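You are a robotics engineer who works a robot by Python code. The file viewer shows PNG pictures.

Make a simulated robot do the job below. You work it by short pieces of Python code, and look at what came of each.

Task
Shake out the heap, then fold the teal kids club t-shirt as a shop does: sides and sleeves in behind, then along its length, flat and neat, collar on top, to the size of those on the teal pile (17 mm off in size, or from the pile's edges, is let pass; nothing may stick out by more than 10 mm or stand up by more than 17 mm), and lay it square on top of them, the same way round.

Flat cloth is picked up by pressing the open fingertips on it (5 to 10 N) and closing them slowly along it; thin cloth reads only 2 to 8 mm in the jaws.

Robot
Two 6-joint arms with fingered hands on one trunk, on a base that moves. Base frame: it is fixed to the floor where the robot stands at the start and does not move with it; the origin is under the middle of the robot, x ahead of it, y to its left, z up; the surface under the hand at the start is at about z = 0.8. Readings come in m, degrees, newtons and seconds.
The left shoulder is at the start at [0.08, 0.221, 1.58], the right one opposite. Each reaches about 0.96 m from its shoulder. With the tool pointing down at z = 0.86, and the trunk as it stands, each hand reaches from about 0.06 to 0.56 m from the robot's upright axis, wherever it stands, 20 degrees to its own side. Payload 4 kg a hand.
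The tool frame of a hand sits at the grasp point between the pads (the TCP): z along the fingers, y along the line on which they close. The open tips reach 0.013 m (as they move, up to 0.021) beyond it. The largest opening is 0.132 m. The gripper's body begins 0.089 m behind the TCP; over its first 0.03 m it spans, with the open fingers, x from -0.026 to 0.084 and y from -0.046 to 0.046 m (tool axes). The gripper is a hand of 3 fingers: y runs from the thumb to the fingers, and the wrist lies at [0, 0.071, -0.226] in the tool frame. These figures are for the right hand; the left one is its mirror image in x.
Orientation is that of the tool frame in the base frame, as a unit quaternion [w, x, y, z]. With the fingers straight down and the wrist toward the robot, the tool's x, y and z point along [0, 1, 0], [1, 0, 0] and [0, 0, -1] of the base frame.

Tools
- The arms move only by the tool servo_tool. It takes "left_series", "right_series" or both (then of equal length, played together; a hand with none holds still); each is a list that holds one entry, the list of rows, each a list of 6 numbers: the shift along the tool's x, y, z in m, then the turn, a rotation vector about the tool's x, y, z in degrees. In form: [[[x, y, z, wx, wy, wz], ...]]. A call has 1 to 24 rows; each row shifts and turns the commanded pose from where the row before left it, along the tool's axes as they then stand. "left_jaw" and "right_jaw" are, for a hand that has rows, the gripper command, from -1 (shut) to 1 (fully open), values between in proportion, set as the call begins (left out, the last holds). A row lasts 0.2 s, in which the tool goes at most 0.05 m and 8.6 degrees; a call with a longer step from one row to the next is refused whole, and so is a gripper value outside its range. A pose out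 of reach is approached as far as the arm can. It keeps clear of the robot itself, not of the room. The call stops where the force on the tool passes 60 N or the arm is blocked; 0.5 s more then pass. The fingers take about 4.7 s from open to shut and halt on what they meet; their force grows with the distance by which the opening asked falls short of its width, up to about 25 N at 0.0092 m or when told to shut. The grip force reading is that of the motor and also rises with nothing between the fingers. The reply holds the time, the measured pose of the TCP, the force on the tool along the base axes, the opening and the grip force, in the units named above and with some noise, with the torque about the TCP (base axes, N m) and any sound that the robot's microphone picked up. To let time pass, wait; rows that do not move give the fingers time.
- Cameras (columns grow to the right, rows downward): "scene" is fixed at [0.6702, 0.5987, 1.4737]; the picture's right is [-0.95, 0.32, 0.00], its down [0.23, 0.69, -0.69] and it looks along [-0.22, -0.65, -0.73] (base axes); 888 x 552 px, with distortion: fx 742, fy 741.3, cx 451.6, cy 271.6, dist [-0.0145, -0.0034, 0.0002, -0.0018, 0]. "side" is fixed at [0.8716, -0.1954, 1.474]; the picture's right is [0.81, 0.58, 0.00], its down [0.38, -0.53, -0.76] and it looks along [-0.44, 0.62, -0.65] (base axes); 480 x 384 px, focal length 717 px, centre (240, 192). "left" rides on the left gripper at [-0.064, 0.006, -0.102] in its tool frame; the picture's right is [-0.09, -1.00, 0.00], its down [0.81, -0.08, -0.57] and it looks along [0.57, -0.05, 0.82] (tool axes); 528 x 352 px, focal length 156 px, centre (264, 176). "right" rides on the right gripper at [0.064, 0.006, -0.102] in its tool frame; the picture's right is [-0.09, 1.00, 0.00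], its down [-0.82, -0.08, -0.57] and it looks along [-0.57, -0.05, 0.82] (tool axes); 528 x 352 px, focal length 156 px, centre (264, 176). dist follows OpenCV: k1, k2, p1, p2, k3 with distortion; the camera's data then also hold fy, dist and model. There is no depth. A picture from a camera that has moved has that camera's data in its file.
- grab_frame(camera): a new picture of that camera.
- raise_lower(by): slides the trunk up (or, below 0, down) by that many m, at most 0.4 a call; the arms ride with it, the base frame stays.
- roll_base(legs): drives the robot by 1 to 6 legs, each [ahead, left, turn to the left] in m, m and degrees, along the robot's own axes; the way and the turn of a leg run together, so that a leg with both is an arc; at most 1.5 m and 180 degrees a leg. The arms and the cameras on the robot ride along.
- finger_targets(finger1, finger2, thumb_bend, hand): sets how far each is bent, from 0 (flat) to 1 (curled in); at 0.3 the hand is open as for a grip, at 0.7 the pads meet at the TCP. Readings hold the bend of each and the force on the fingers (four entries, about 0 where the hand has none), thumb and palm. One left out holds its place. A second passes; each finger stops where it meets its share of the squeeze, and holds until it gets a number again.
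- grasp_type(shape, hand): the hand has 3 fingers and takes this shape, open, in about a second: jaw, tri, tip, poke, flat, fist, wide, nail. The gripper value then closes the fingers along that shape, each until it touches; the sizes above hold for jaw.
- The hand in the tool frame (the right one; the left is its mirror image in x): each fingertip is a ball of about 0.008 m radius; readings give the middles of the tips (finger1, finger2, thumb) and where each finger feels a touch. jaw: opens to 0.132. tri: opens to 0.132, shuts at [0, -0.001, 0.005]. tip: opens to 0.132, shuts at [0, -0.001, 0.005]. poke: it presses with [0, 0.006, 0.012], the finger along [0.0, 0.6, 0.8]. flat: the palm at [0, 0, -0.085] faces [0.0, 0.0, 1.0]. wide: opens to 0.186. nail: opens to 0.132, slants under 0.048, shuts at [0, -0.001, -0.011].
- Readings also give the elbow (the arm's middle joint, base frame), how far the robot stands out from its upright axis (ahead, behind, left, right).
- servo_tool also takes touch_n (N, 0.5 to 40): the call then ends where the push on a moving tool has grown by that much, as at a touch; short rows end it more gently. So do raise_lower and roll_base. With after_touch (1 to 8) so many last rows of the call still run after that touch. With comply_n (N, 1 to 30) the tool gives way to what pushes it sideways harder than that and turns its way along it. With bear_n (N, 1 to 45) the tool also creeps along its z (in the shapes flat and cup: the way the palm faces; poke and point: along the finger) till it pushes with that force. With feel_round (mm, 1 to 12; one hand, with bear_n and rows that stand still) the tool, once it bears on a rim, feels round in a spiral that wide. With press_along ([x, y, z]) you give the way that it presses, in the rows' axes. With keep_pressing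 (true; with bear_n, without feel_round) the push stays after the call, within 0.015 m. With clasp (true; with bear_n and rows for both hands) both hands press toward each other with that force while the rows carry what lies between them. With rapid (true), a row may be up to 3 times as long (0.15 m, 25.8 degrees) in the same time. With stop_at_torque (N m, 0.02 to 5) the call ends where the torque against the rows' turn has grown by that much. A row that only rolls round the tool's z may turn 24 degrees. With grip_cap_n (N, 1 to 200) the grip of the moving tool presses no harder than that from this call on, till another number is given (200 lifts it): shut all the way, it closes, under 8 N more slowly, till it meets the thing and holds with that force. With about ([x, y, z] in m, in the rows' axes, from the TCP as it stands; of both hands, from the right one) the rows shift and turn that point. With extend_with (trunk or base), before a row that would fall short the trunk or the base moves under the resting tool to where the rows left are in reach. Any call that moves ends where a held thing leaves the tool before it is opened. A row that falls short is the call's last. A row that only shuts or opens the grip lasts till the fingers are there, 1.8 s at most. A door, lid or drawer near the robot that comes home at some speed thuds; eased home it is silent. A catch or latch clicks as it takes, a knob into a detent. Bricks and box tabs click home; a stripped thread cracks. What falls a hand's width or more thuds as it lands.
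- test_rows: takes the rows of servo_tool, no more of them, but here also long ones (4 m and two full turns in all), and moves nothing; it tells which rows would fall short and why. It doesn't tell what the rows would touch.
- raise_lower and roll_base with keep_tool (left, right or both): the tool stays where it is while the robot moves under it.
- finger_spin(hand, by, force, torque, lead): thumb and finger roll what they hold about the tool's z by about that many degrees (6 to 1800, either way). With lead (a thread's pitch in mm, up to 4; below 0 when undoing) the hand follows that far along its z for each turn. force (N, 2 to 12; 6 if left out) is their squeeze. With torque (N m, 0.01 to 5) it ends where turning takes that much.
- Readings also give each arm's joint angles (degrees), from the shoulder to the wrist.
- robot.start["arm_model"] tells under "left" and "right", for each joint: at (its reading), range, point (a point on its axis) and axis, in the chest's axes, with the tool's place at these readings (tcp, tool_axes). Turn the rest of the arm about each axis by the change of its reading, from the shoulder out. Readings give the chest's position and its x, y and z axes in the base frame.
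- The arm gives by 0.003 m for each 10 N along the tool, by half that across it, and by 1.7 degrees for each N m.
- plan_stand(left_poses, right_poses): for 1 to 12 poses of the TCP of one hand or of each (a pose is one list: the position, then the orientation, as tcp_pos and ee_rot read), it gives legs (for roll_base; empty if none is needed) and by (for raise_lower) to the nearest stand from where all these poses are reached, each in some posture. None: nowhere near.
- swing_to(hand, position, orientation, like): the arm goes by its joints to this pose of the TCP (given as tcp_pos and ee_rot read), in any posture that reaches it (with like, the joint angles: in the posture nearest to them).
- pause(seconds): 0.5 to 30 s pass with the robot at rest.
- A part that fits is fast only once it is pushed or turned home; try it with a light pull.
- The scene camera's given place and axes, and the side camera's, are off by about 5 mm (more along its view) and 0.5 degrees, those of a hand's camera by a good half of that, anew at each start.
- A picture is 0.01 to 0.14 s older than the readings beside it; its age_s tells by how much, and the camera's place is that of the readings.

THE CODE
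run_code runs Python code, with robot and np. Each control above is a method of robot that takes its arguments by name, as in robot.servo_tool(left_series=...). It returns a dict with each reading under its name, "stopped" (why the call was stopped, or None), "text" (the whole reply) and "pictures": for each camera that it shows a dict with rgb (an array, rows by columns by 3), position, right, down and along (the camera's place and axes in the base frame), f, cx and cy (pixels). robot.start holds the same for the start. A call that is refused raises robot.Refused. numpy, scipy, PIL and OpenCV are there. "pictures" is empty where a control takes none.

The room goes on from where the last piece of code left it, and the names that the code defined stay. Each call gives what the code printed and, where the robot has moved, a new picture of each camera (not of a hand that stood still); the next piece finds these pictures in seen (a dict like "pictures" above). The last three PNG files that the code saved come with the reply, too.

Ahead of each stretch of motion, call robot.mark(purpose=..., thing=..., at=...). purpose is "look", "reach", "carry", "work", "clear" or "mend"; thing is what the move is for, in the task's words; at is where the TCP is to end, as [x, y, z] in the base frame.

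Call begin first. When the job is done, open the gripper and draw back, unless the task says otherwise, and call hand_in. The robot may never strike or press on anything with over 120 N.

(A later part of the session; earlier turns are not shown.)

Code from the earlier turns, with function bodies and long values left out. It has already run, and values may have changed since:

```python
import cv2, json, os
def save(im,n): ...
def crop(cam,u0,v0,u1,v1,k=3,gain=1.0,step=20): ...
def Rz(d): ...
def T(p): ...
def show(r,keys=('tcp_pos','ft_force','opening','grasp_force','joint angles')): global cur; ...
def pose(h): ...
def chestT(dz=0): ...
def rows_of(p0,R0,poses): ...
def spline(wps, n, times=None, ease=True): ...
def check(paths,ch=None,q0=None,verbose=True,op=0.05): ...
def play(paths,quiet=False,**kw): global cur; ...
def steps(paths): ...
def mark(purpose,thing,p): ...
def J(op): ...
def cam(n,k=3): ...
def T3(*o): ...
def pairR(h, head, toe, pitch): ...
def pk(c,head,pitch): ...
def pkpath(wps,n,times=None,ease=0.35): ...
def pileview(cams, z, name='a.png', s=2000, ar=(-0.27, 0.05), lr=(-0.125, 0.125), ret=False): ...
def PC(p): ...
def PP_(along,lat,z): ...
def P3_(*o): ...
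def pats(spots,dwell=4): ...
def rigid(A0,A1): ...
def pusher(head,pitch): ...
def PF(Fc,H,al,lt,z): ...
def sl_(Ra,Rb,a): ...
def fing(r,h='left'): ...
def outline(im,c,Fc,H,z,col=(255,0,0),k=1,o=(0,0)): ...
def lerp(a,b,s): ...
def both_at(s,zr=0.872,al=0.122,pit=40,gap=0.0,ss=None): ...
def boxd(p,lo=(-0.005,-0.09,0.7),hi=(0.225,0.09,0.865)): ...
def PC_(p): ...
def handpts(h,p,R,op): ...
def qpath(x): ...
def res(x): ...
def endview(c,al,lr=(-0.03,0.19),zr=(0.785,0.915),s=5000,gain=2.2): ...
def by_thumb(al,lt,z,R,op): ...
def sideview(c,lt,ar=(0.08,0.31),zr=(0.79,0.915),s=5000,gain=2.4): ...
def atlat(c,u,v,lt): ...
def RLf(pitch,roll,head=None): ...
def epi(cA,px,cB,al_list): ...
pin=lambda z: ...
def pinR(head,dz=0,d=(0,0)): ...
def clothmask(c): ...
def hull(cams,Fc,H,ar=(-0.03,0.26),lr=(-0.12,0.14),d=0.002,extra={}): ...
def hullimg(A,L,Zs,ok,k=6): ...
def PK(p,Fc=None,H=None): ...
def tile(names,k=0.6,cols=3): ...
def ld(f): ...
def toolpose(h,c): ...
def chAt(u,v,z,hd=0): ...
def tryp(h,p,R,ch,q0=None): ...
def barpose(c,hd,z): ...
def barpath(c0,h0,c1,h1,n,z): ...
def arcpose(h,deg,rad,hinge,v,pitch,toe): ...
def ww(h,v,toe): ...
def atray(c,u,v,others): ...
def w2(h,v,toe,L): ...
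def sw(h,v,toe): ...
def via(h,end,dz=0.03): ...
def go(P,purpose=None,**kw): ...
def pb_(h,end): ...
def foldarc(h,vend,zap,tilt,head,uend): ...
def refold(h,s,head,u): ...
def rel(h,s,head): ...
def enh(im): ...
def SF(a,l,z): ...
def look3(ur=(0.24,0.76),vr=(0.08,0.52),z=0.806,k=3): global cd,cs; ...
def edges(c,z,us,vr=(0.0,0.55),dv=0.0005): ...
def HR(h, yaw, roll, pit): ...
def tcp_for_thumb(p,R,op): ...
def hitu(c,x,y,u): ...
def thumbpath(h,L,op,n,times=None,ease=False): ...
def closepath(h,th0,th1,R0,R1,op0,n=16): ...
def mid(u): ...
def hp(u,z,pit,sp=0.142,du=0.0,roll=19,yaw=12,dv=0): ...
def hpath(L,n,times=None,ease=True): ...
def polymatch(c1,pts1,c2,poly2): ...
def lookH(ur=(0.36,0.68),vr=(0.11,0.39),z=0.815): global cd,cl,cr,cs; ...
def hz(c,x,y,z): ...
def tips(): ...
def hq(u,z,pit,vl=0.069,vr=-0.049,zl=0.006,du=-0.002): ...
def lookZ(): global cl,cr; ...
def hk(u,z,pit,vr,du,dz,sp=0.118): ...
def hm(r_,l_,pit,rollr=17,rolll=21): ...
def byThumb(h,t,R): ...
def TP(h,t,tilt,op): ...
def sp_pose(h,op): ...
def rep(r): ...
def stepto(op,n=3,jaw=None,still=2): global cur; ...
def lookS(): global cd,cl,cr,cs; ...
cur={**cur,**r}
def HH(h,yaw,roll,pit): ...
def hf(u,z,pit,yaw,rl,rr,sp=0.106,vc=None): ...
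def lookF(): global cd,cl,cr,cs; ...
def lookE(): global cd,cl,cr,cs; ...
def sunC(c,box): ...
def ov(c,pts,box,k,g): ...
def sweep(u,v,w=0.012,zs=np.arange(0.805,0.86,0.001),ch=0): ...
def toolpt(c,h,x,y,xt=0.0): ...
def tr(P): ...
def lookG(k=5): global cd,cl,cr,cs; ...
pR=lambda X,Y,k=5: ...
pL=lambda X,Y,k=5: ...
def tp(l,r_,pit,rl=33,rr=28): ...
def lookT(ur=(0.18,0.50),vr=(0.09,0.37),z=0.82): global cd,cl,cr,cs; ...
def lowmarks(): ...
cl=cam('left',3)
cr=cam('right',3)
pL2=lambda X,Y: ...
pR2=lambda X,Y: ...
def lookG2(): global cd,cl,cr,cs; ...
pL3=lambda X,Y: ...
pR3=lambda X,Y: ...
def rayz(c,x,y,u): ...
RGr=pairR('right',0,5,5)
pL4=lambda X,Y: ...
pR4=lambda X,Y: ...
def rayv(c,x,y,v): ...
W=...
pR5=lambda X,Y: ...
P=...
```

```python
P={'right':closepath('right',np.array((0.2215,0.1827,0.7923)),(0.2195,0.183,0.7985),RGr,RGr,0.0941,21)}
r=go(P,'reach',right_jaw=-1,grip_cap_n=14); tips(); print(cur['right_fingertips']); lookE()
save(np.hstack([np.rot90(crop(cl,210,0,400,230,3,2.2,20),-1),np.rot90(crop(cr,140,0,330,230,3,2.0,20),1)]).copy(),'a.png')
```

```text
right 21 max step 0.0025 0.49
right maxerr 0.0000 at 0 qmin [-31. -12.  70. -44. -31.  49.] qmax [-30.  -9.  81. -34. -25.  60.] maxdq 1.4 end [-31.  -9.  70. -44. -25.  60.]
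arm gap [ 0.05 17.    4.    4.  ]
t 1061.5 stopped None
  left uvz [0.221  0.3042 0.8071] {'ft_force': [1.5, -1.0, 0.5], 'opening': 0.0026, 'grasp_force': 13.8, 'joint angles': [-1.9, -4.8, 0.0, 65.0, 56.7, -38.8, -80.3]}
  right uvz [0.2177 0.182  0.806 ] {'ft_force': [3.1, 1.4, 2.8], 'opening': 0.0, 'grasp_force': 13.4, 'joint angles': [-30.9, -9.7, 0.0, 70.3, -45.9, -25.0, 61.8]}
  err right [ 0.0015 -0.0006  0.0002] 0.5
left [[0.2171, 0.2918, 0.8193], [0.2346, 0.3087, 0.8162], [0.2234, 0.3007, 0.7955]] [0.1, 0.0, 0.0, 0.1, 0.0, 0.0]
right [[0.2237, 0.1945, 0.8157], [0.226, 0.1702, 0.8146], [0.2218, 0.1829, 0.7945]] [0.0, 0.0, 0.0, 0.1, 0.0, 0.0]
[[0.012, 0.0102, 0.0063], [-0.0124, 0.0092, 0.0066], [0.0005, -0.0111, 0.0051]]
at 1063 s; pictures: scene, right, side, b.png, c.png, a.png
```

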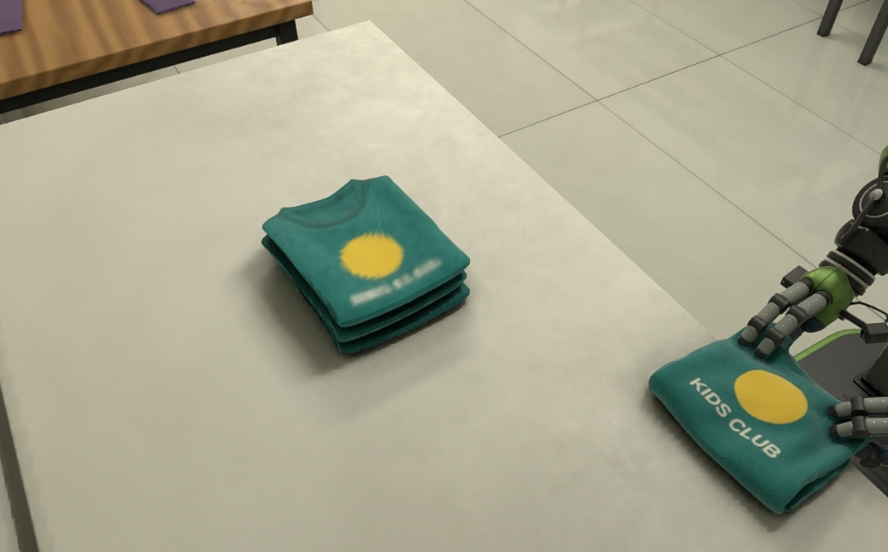

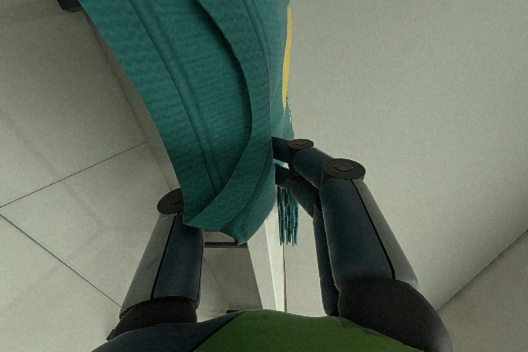

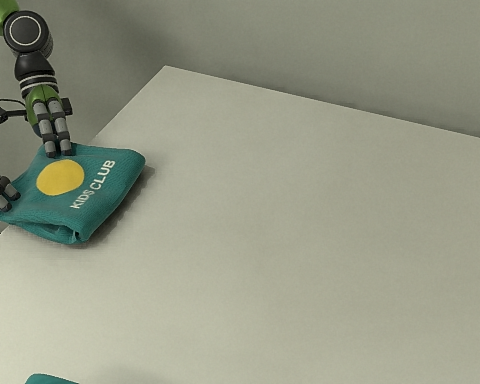

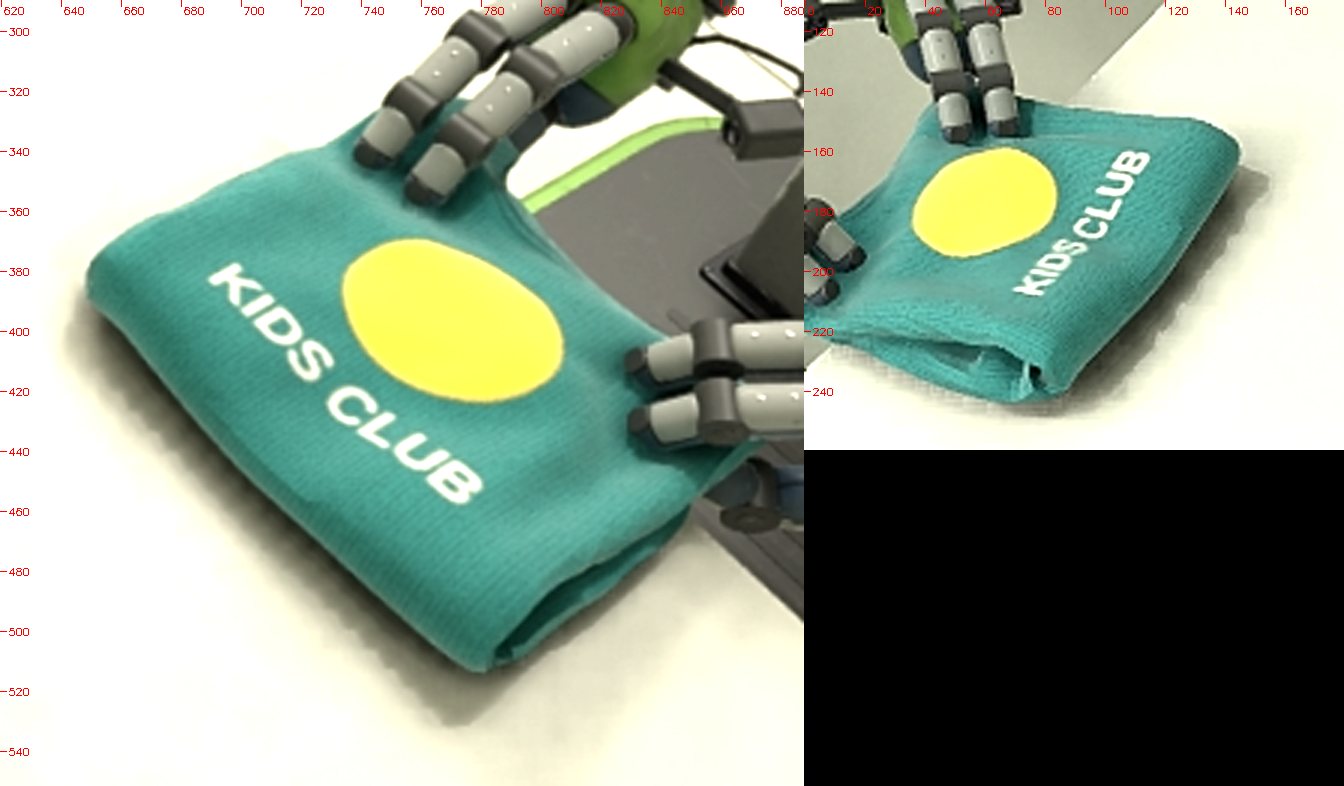

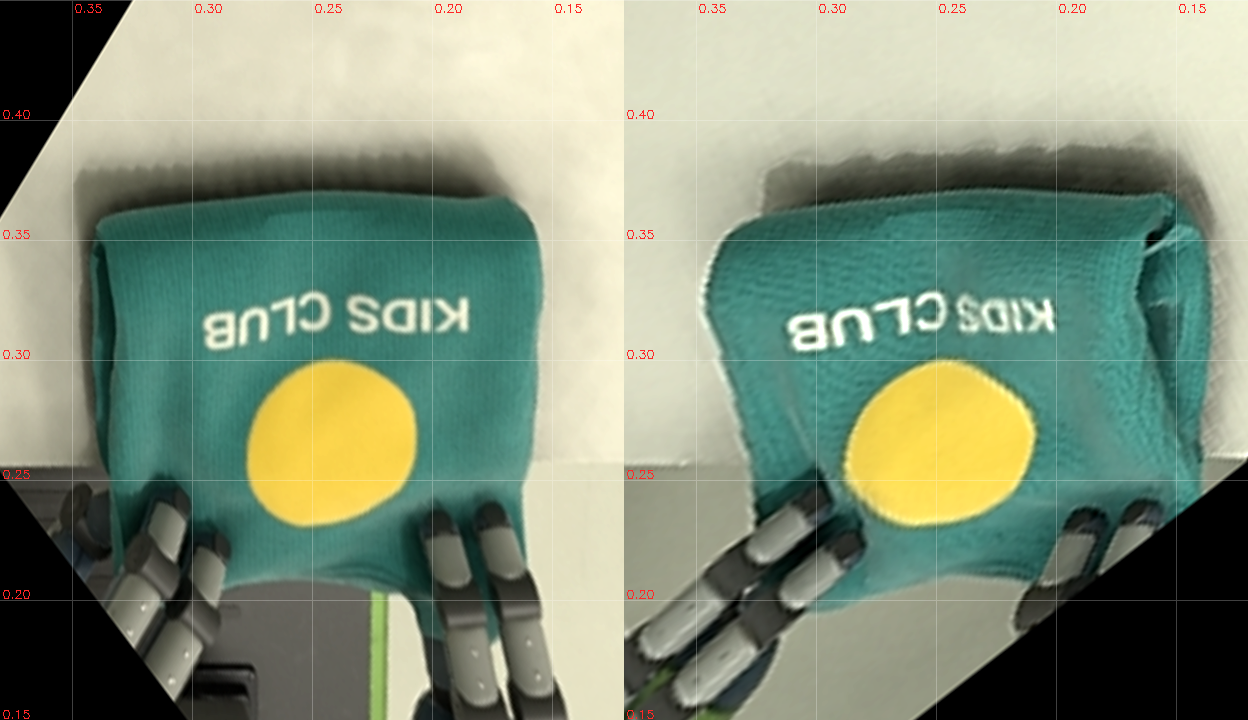

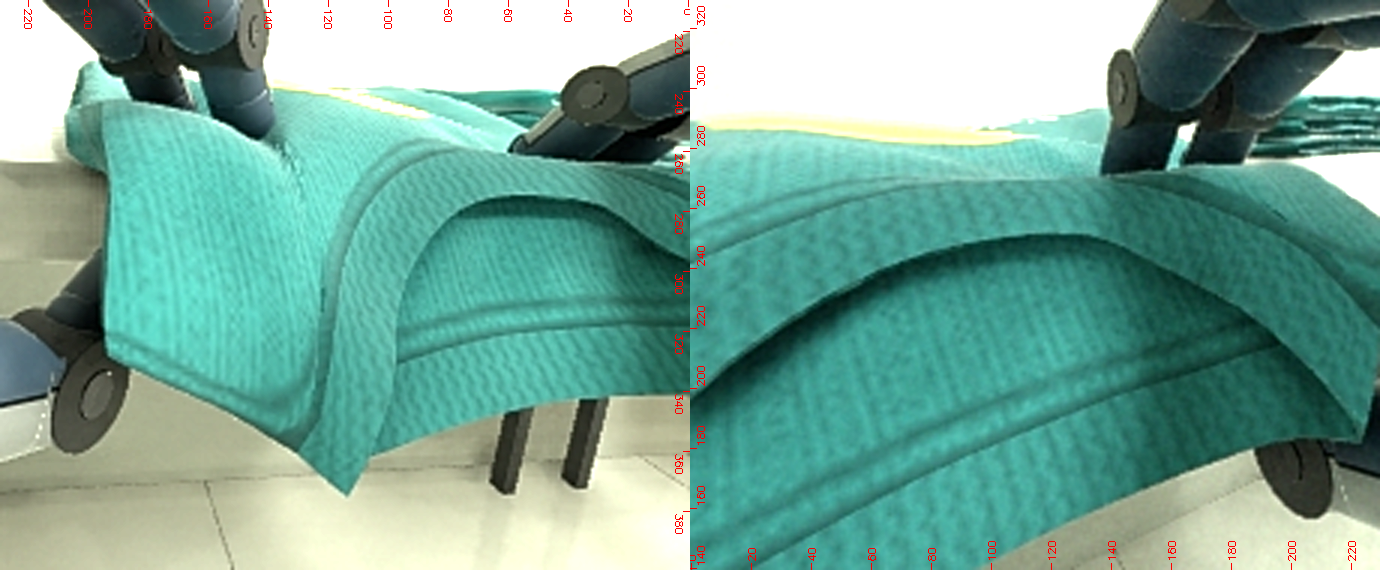

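```python
G={h:pose(h) for h in ('left','right')}; O=np.array([0.2226,0.245,0.8065]); H0=1.5
lift=[(*O,H0,0),(0.229,0.245,0.85,H0,12),(0.255,0.2455,0.901,H0,25),(0.298,0.2465,0.947,H0,35),(0.338,0.248,0.985,H0,40)]
P1=pkpath(lift,13)
STAND=np.array([0.076,-0.316,0])
chS=chAt(0.076,-0.316,1.471,-0.9)
lay_=[(*PP_(0.03,0,1.05),93.8,42),(*PP_(0.04,0,0.998),93.8,42),(*PP_(0.082,0,0.97),93.8,40),(*PP_(0.12,0,0.933),93.8,36),(*PP_(0.143,0,0.90),93.8,33),(*PP_(0.1465,0,0.885),93.8,30)]
Pl=pkpath(lay_,18)
Q1=check(P1,op=0.005)
base=chestT()[0]*[1,1,0]; rel=PP_(0.03,0,1.05)-STAND; print(rel,base+rel)
turn=[lift[-1],(0.325,0.30,1.012,22,40),(0.26,0.40,1.035,58,40),(*(base+rel),93.8,42)]
P2=pkpath(turn,22,times=[0,1,2.3,3.8]); Q2=check(P2,q0={h:Q1[h][-1] for h in Q1},op=0.005)
Ql=check(Pl,ch=chS,q0={h:Q2[h][-1] for h in Q2},op=0.005)
t=robot.test_rows(**{h+'_series':[rows_of(*pose(h),P1[h][0::3]+P2[h][1::2])] for h in G}); print(t['text'][:400])
if t['text'].startswith('every'):
    mark('carry','teal kids club t-shirt',PP_(0.147,0.06,0.885))
    r=play(P1); print(r['left_fingertips'],r['right_fingertips'])
    cs,cl,cd,cr=cam('scene',2),cam('left',2),cam('side',3),cam('right',2)
    save(np.hstack([crop(cs,620,250,888,552,3,1.8),crop(cd,0,0,230,302,3,1.8)]),'a.png')
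```

```text
left maxerr 0.0000 at 8 qmin [  -2.   -6.   68.   34. -101.  -74.] qmax [ -0.  18.  88.  52. -42. -24.] maxdq 8.8 end [  -0.   18.   82.   35. -101.  -24.]
right maxerr 0.0000 at 7 qmin [ -30.  -12.   74.  -36. -103.   13.] qmax [-17.  15. 100.   1. -28.  52.] maxdq 11.1 end [ -17.   15.   95.    1. -103.   13.]
arm gap [0.051 1.    4.    4.   ]
[0.46179569 0.23975501 1.05      ] [0.16465176 0.49654834 1.05      ]
left maxerr 0.0000 at 17 qmin [ -15.  -31.   84.   -5. -101.  -22.] qmax [  2.  16. 141.  35. -75.  78.] maxdq 6.5 end [-15. -31. 141.  -5. -75.  78.]
right maxerr 0.0000 at 11 qmin [ -38.   15.   71.    1. -109.  -57.] qmax [ -17.   37.   94.    6. -104.   11.] maxdq 5.2 end [ -38.   37.   71.    5. -108.  -57.]
arm gap [ 0.051 21.     4.     4.   ]
left maxerr 0.0000 at 7 qmin [-48. -33. 102. -31. -73.  78.] qmax [-15. -17. 140.  -5. -66. 114.] maxdq 5.4 end [-48. -17. 102. -31. -68. 114.]
right maxerr 0.0000 at 17 qmin [ -38.   24.   60.    5. -107.  -76.] qmax [-23.  37.  70.  16. -82. -58.] maxdq 2.5 end [-23.  24.  60.  16. -82. -76.]
arm gap [ 0.051 17.     4.     4.   ]
every row is in reach
left fingertips at the last pose, as now bent (base frame): [[0.008, 0.511, 1.061], [-0.011, 0.517, 1.047], [0.002, 0.498, 1.039]]
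right fingertips at the last pose, as now bent (base frame): [[0.104, 0.54, 1.057], [0.127, 0.547, 1.055], [0.12, 0.528, 1.043]]
t 1066.9 stopped None
  left uvz [0.3365 0.3077 0.9859] {'ft_force': [0.3, -0.1, 0.0], 'opening': 0.0029, 'grasp_force': 14.1, 'joint angles': [-0.3, 16.2, 0.0, 84.4, 34.8, -101.5, -23.0]}
  right uvz [0.335  0.1852 0.9875] {'ft_force': [1.3, 1.1, -0.9], 'opening': 0.0, 'grasp_force': 14.3, 'joint angles': [-17.4, 14.0, 0.0, 95.9, 1.3, -103.8, 13.6]}
  err left [-0.0002  0.0005  0.0004] 0.6
  err right [ 0.0007  0.0001 -0.0013] 0.3
[[-0.0122, 0.0118, 0.0053], [0.012, 0.0091, 0.0066], [0.0, -0.0113, 0.0049]] [[0.0122, 0.009, 0.0064], [-0.0117, 0.0067, 0.0054], [0.0, -0.0114, 0.0047]]
at 1067 s; pictures: scene, right, left, side, a.png
```

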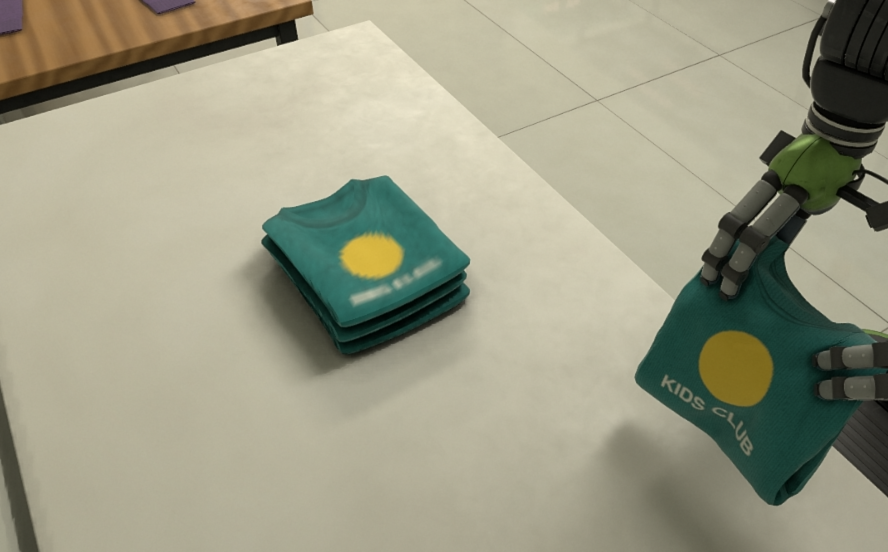

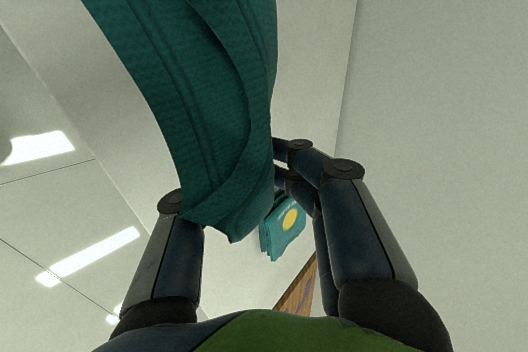

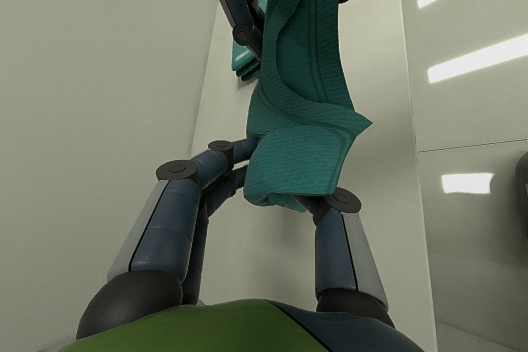

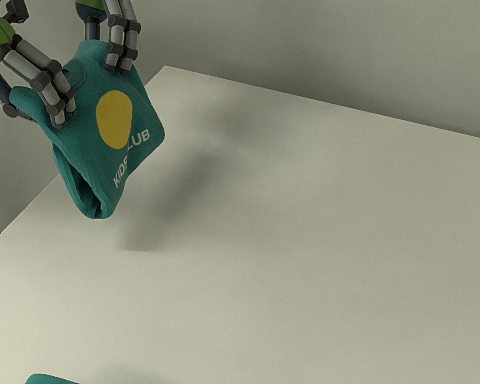

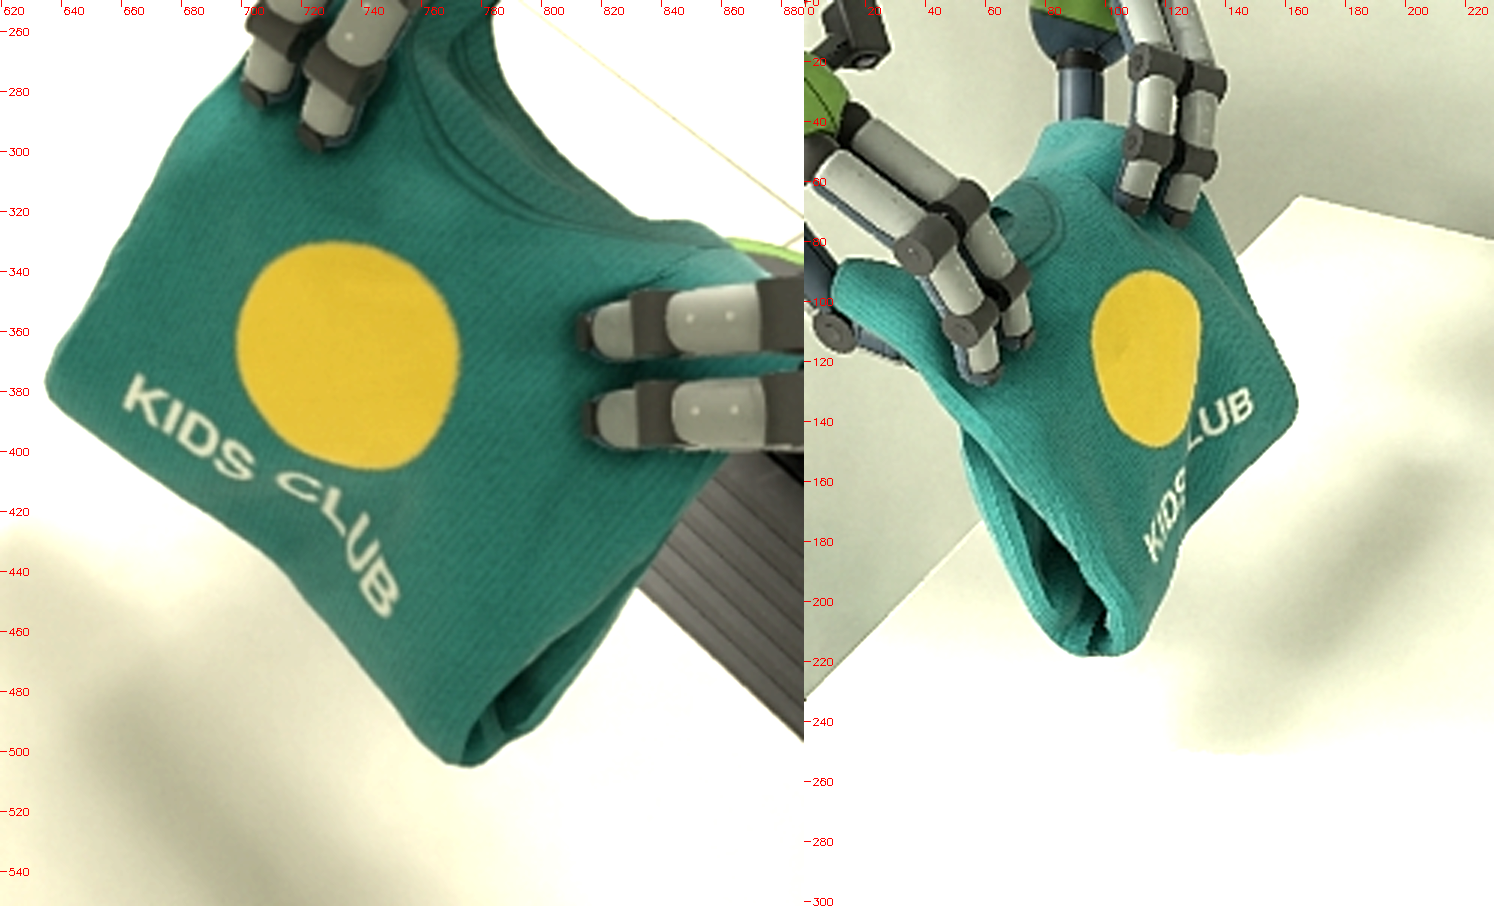

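```python
print('fold R',T3((cs,637,380),(cd,104,217)),'fold L',T3((cs,772,504),(cd,163,138)))
G0=G; G={'left':(G0['left'][0]+[0,0.002,0],G0['left'][1]),'right':(G0['right'][0]-[0,0.002,0],G0['right'][1])}
P2=pkpath(turn,22,times=[0,1,2.3,3.8])
r=go(P2,None); print(r['left_fingertips'],r['right_fingertips'],r['stands out'])
REF=cam('scene',8)
```

```text
fold R (array([0.3923, 0.1698, 0.8556]), [1.1, 0.9]) fold L (array([0.3861, 0.3375, 0.8662]), [0.4, 0.3])
left 22 max step 0.024 6.8
right 22 max step 0.0256 6.8
left maxerr 0.0000 at 0 qmin [ -16.  -32.   85.   -5. -102.  -22.] qmax [  2.  16. 142.  35. -75.  78.] maxdq 6.5 end [-16. -32. 142.  -5. -75.  78.]
right maxerr 0.0000 at 11 qmin [ -38.   15.   71.    1. -109.  -57.] qmax [ -17.   37.   95.    6. -104.   11.] maxdq 5.2 end [ -38.   37.   71.    5. -108.  -57.]
arm gap [0.055 0.    4.    4.   ]
t 1072.7 stopped None
  left uvz [0.1034 0.4947 1.0503] {'ft_force': [2.3, -0.9, -1.9], 'opening': 0.0032, 'grasp_force': 13.8, 'joint angles': [-15.8, -32.8, 0.0, 142.1, -4.9, -74.9, 77.9]}
  right uvz [0.2288 0.4965 1.0541] {'ft_force': [1.0, 0.5, 0.6], 'opening': 0.0, 'grasp_force': 14.1, 'joint angles': [-38.0, 36.4, 0.0, 72.5, 4.7, -109.1, -57.0]}
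  err left [-0.0002  0.0019 -0.0002] 0.3
  err right [-0.0009  0.0009  0.    ] 0.2
[[-0.0122, 0.0118, 0.0053], [0.0116, 0.0099, 0.0065], [0.0004, -0.0109, 0.0035]] [[0.0122, 0.009, 0.0064], [-0.0115, 0.0067, 0.0061], [0.0, -0.0114, 0.0047]] [0.6, 0.29, 0.33, 0.32]
at 1073 s; pictures: scene, right, left, side
```

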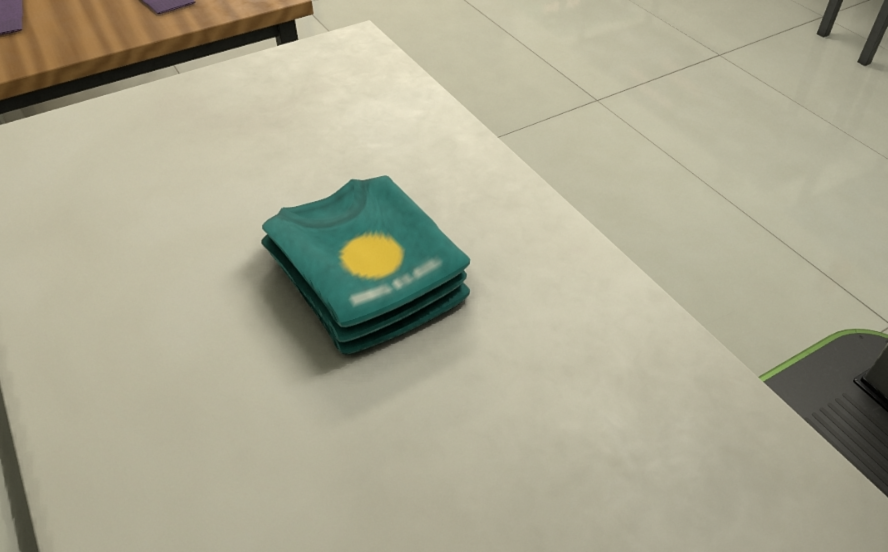

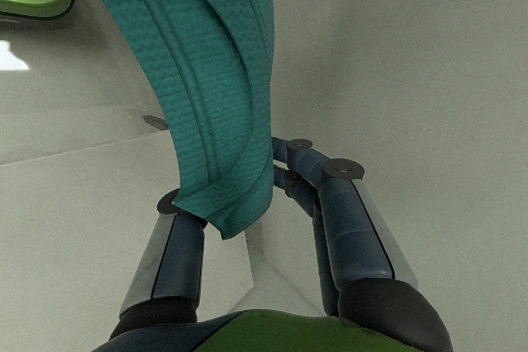

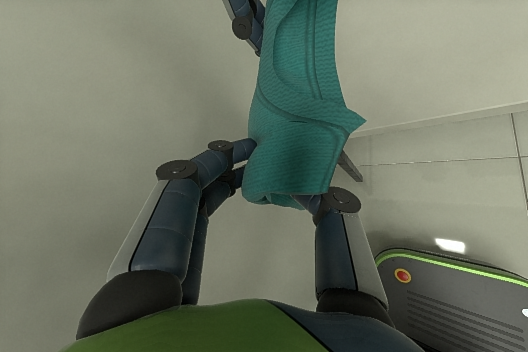

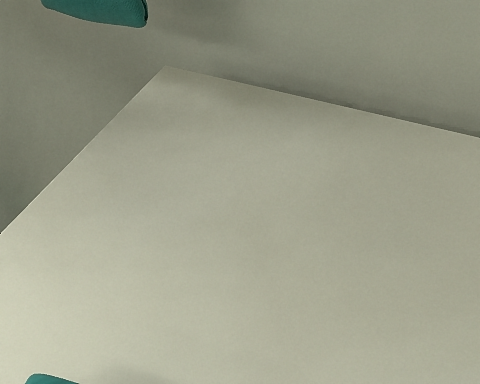

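```python
base=T(np.r_[cur['robot x, y, heading'][:2],0]); hd=cur['robot x, y, heading'][2]-12.2
d=Rz(-hd)@(STAND-base); print(base,d,hd)
mark('carry','teal kids club t-shirt',PP_(0.03,0.06,1.05))
r=robot.roll_base(legs=[[float(d[0]),float(d[1]),0]]); show(r); print(T(np.r_[r['robot x, y, heading'][:2],0]),r['robot x, y, heading'],r['stands out'])
for h in G: print(h,PC(pose(h)[0]))
cs,cl,cr,cd=cam('scene',4),cam('left',3),cam('right',3),cam('side',3)
save(np.hstack([crop(cs,240,90,520,380,3,1.6),cv2.copyMakeBorder(crop(cd,0,200,240,384,3,1.6),0,870-552,0,0,0)]),'a.png')
pileview([REF,cl,cr],0.853,'b.png')
```

```text
[-0.30054639  0.25619893  0.        ] [ 0.38449883 -0.56688574  0.        ] -0.7999999999999989
t 1076.4 stopped None
  left uvz [ 0.4883 -0.0584  1.0508] {'ft_force': [1.9, 0.3, -2.0], 'opening': 0.0032, 'grasp_force': 14.1, 'joint angles': [-15.9, -32.9, 0.0, 142.2, -5.0, -74.9, 78.1]}
  right uvz [ 0.6137 -0.0543  1.0545] {'ft_force': [1.0, 0.4, 0.7], 'opening': 0.0, 'grasp_force': 14.5, 'joint angles': [-38.0, 36.3, 0.0, 72.9, 4.7, -109.3, -57.0]}
[ 0.09061933 -0.30156059  0.        ] [0.1523, -0.2756, 12.8] [0.6, 0.29, 0.33, 0.32]
left [ 0.0089 -0.0482  1.0508]
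right [0.0131 0.0772 1.0545]
at 1077 s; pictures: scene, right, left, side, a.png, b.png
```

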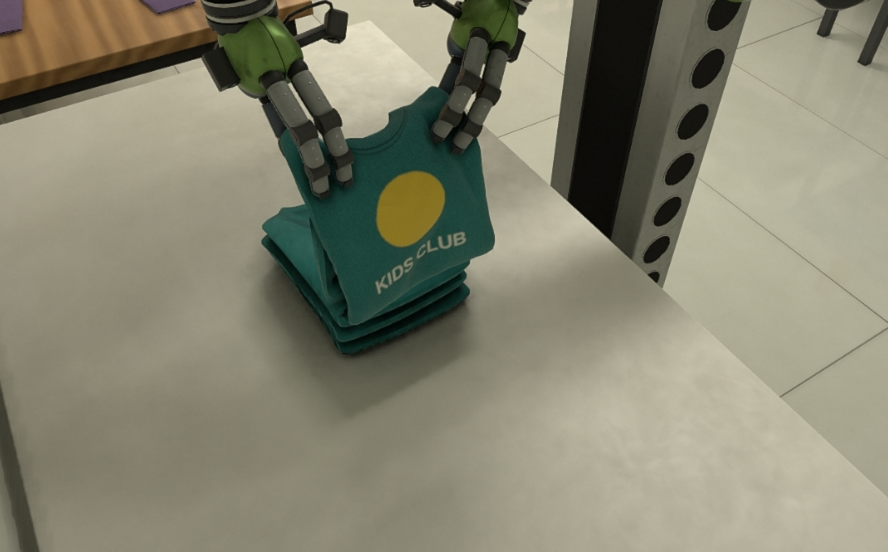

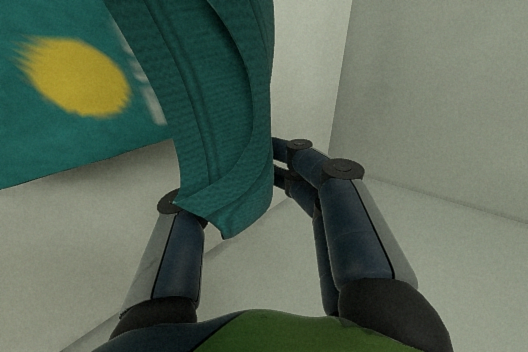

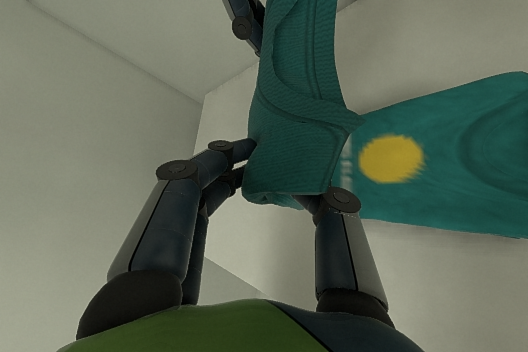

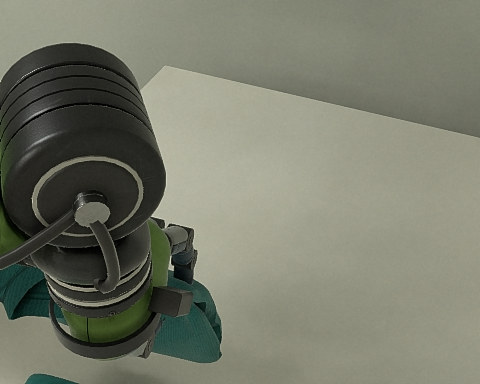

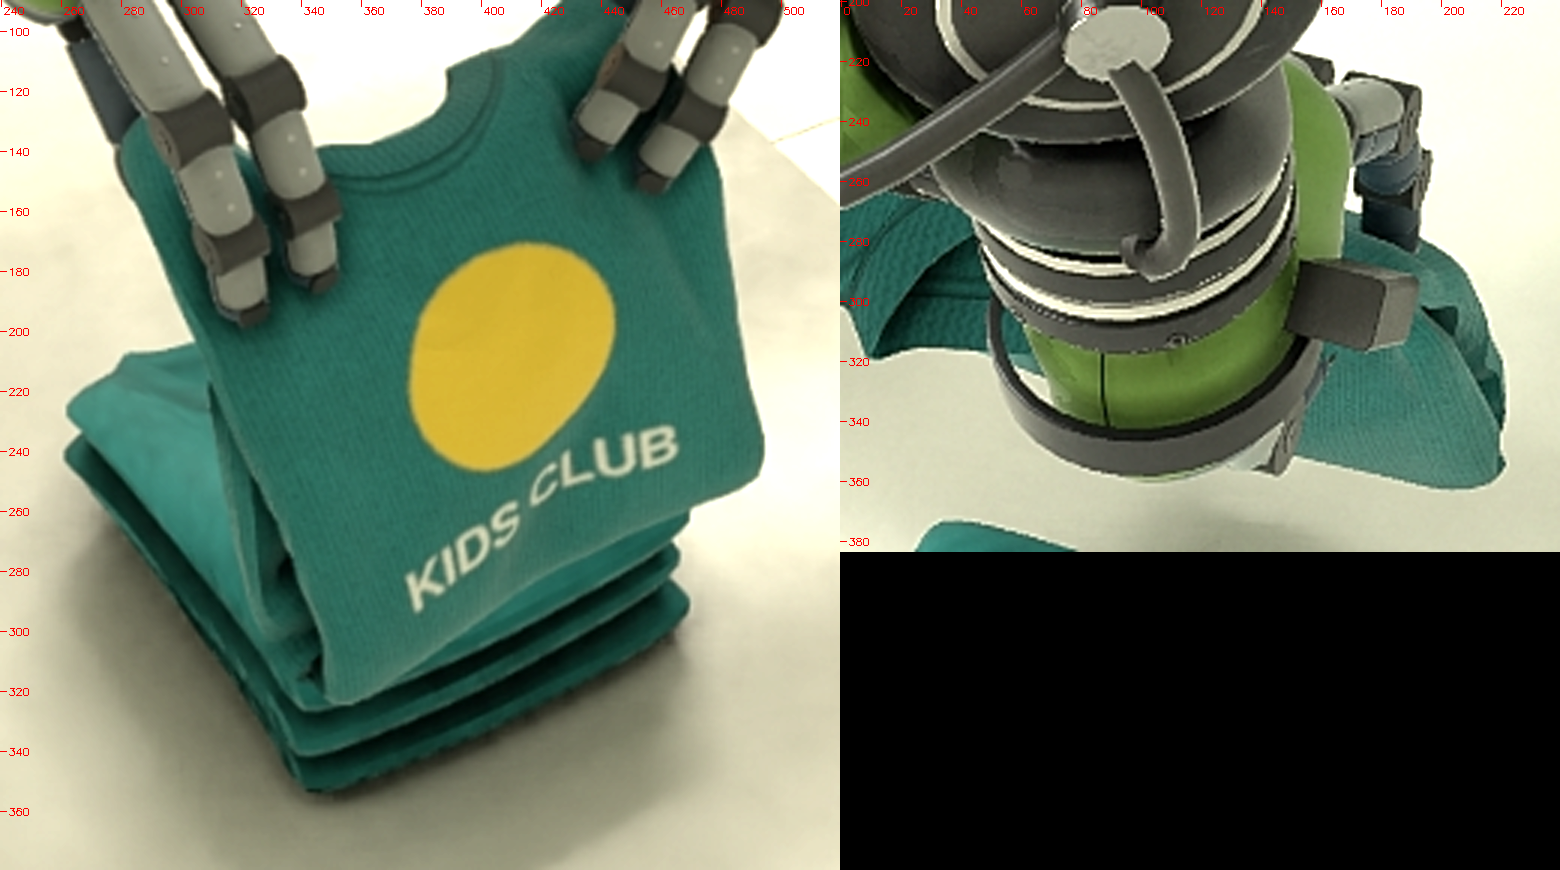

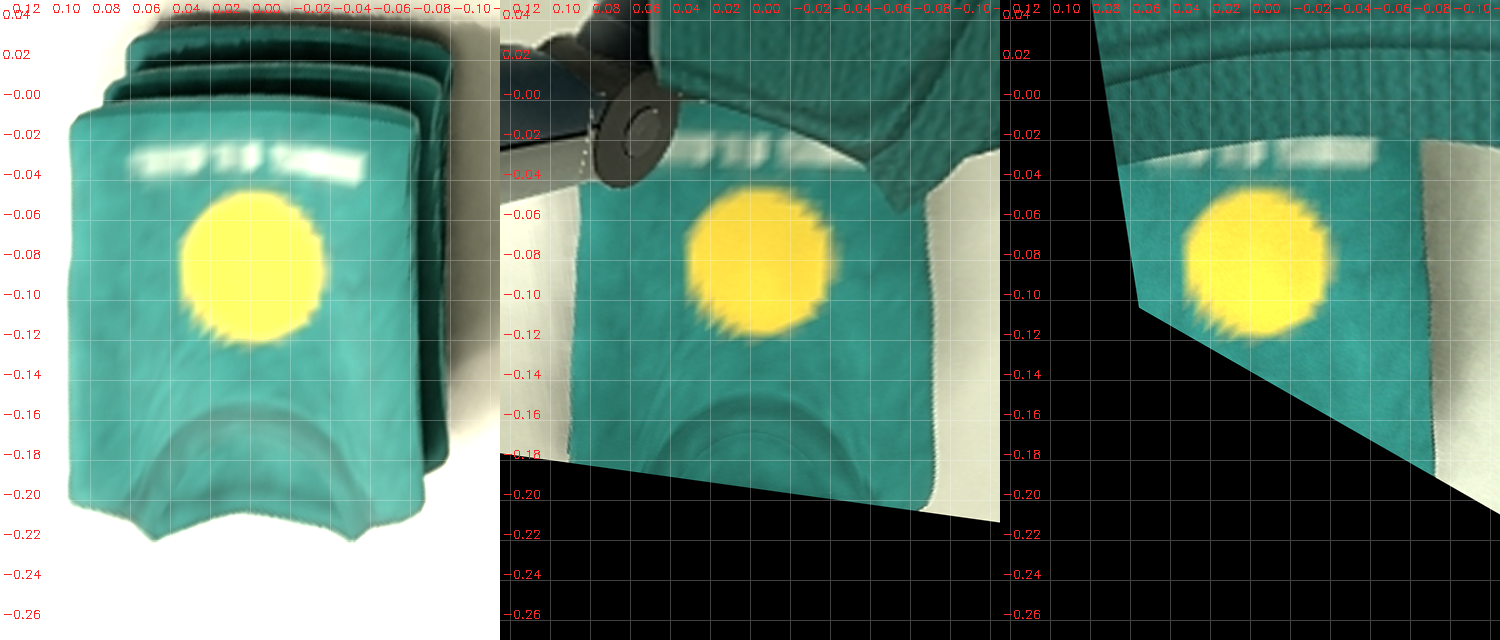

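```python
Mn=pose('left')[1]@G['left'][1].T
On=0.5*sum(pose(h)[0]-Mn@(G[h][0]-O) for h in G); hn=np.degrees(np.arctan2(-Mn[0,1],Mn[1,1]))+H0; print(PC(On),hn)
lay_=[(*On,hn,42),(*PP_(0.028,0.004,1.022),94.2,42),(*PP_(0.047,0.001,0.999),93.8,42),(*PP_(0.083,0.001,0.971),93.8,40),(*PP_(0.118,0.001,0.935),93.8,36),(*PP_(0.140,0.001,0.903),93.8,33)]
P3=pkpath(lay_,19,times=[0,1.3,2.4,3.6,4.8,5.8],ease=0.25); steps(P3); fin=pk(PP_(0.15,0.001,0.884),93.8,30)
Q3=check({h:P3[h]+[fin[h]] for h in P3},op=0.005)
t=robot.test_rows(**{h+'_series':[rows_of(*pose(h),P3[h]+[fin[h]])] for h in G}); print(t['text'][:300])
if t['text'].startswith('every'):
    mark('carry','teal kids club t-shirt',PP_(0.148,0.06,0.885))
    r=play(P3); print(r['left_fingertips'],r['right_fingertips'])
    cs,cl,cr,cd=cam('scene',4),cam('left',3),cam('right',3),cam('side',3)
    save(np.hstack([crop(REF,240,130,500,380,3,1.3),crop(cs,240,130,500,380,3,1.6)]),'a.png')
    pileview([REF,cs],[0.853,0.878],'b.png')
    save(np.hstack([np.rot90(crop(cl,170,0,400,230,3,2.0,20),-1),np.rot90(crop(cr,130,0,360,230,3,1.8,20),1)]).copy(),'c.png')
```

```text
[0.0086 0.0126 1.0504] 95.35114665396684
left 19 max step 0.0152 1.19
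right 19 max step 0.0153 1.19
left maxerr 0.0000 at 9 qmin [-54. -34. 101. -32. -74.  79.] qmax [-17. -17. 141.  -6. -67. 118.] maxdq 6.1 end [-54. -17. 101. -32. -71. 118.]
right maxerr 0.0000 at 10 qmin [ -38.   19.   68.    4. -108.  -76.] qmax [-21.  36.  77.  15. -85. -57.] maxdq 4.5 end [-21.  19.  68.  15. -85. -76.]
arm gap [0.055 0.    4.    4.   ]
every row is in reach
left fingertips at the last pose, as now bent (base frame): [[0.528, -0.085, 0.897], [0.508, -0.077, 0.886], [0.52, -0.094, 0.874]]
right fingertips at the last pose, as now bent (base frame): [[0.625, -0.057, 0.891], [0.648, -0.051, 0.889], [0.639, -0.065, 0.874]]
t 1081.9 stopped None
  left uvz [ 0.4844 -0.1882  0.9033] {'ft_force': [1.8, -0.1, -1.7], 'opening': 0.0034, 'grasp_force': 14.0, 'joint angles': [-52.2, -19.5, 0.0, 107.5, -29.7, -70.5, 116.4]}
  right uvz [ 0.6098 -0.1861  0.9063] {'ft_force': [1.5, 0.8, 0.8], 'opening': 0.0, 'grasp_force': 14.1, 'joint angles': [-23.1, 18.8, 0.0, 72.9, 12.4, -89.9, -72.2]}
  err left [-0.0006  0.0015 -0.0002] 0.2
  err right [-0.0014  0.0014  0.0001] 0.3
[[-0.0122, 0.0118, 0.0053], [0.0116, 0.0099, 0.0065], [0.0004, -0.0109, 0.0035]] [[0.0122, 0.009, 0.0064], [-0.0115, 0.0067, 0.0061], [0.0, -0.0114, 0.0047]]
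at 1082 s; pictures: scene, right, left, side, a.png, b.png, c.png
```

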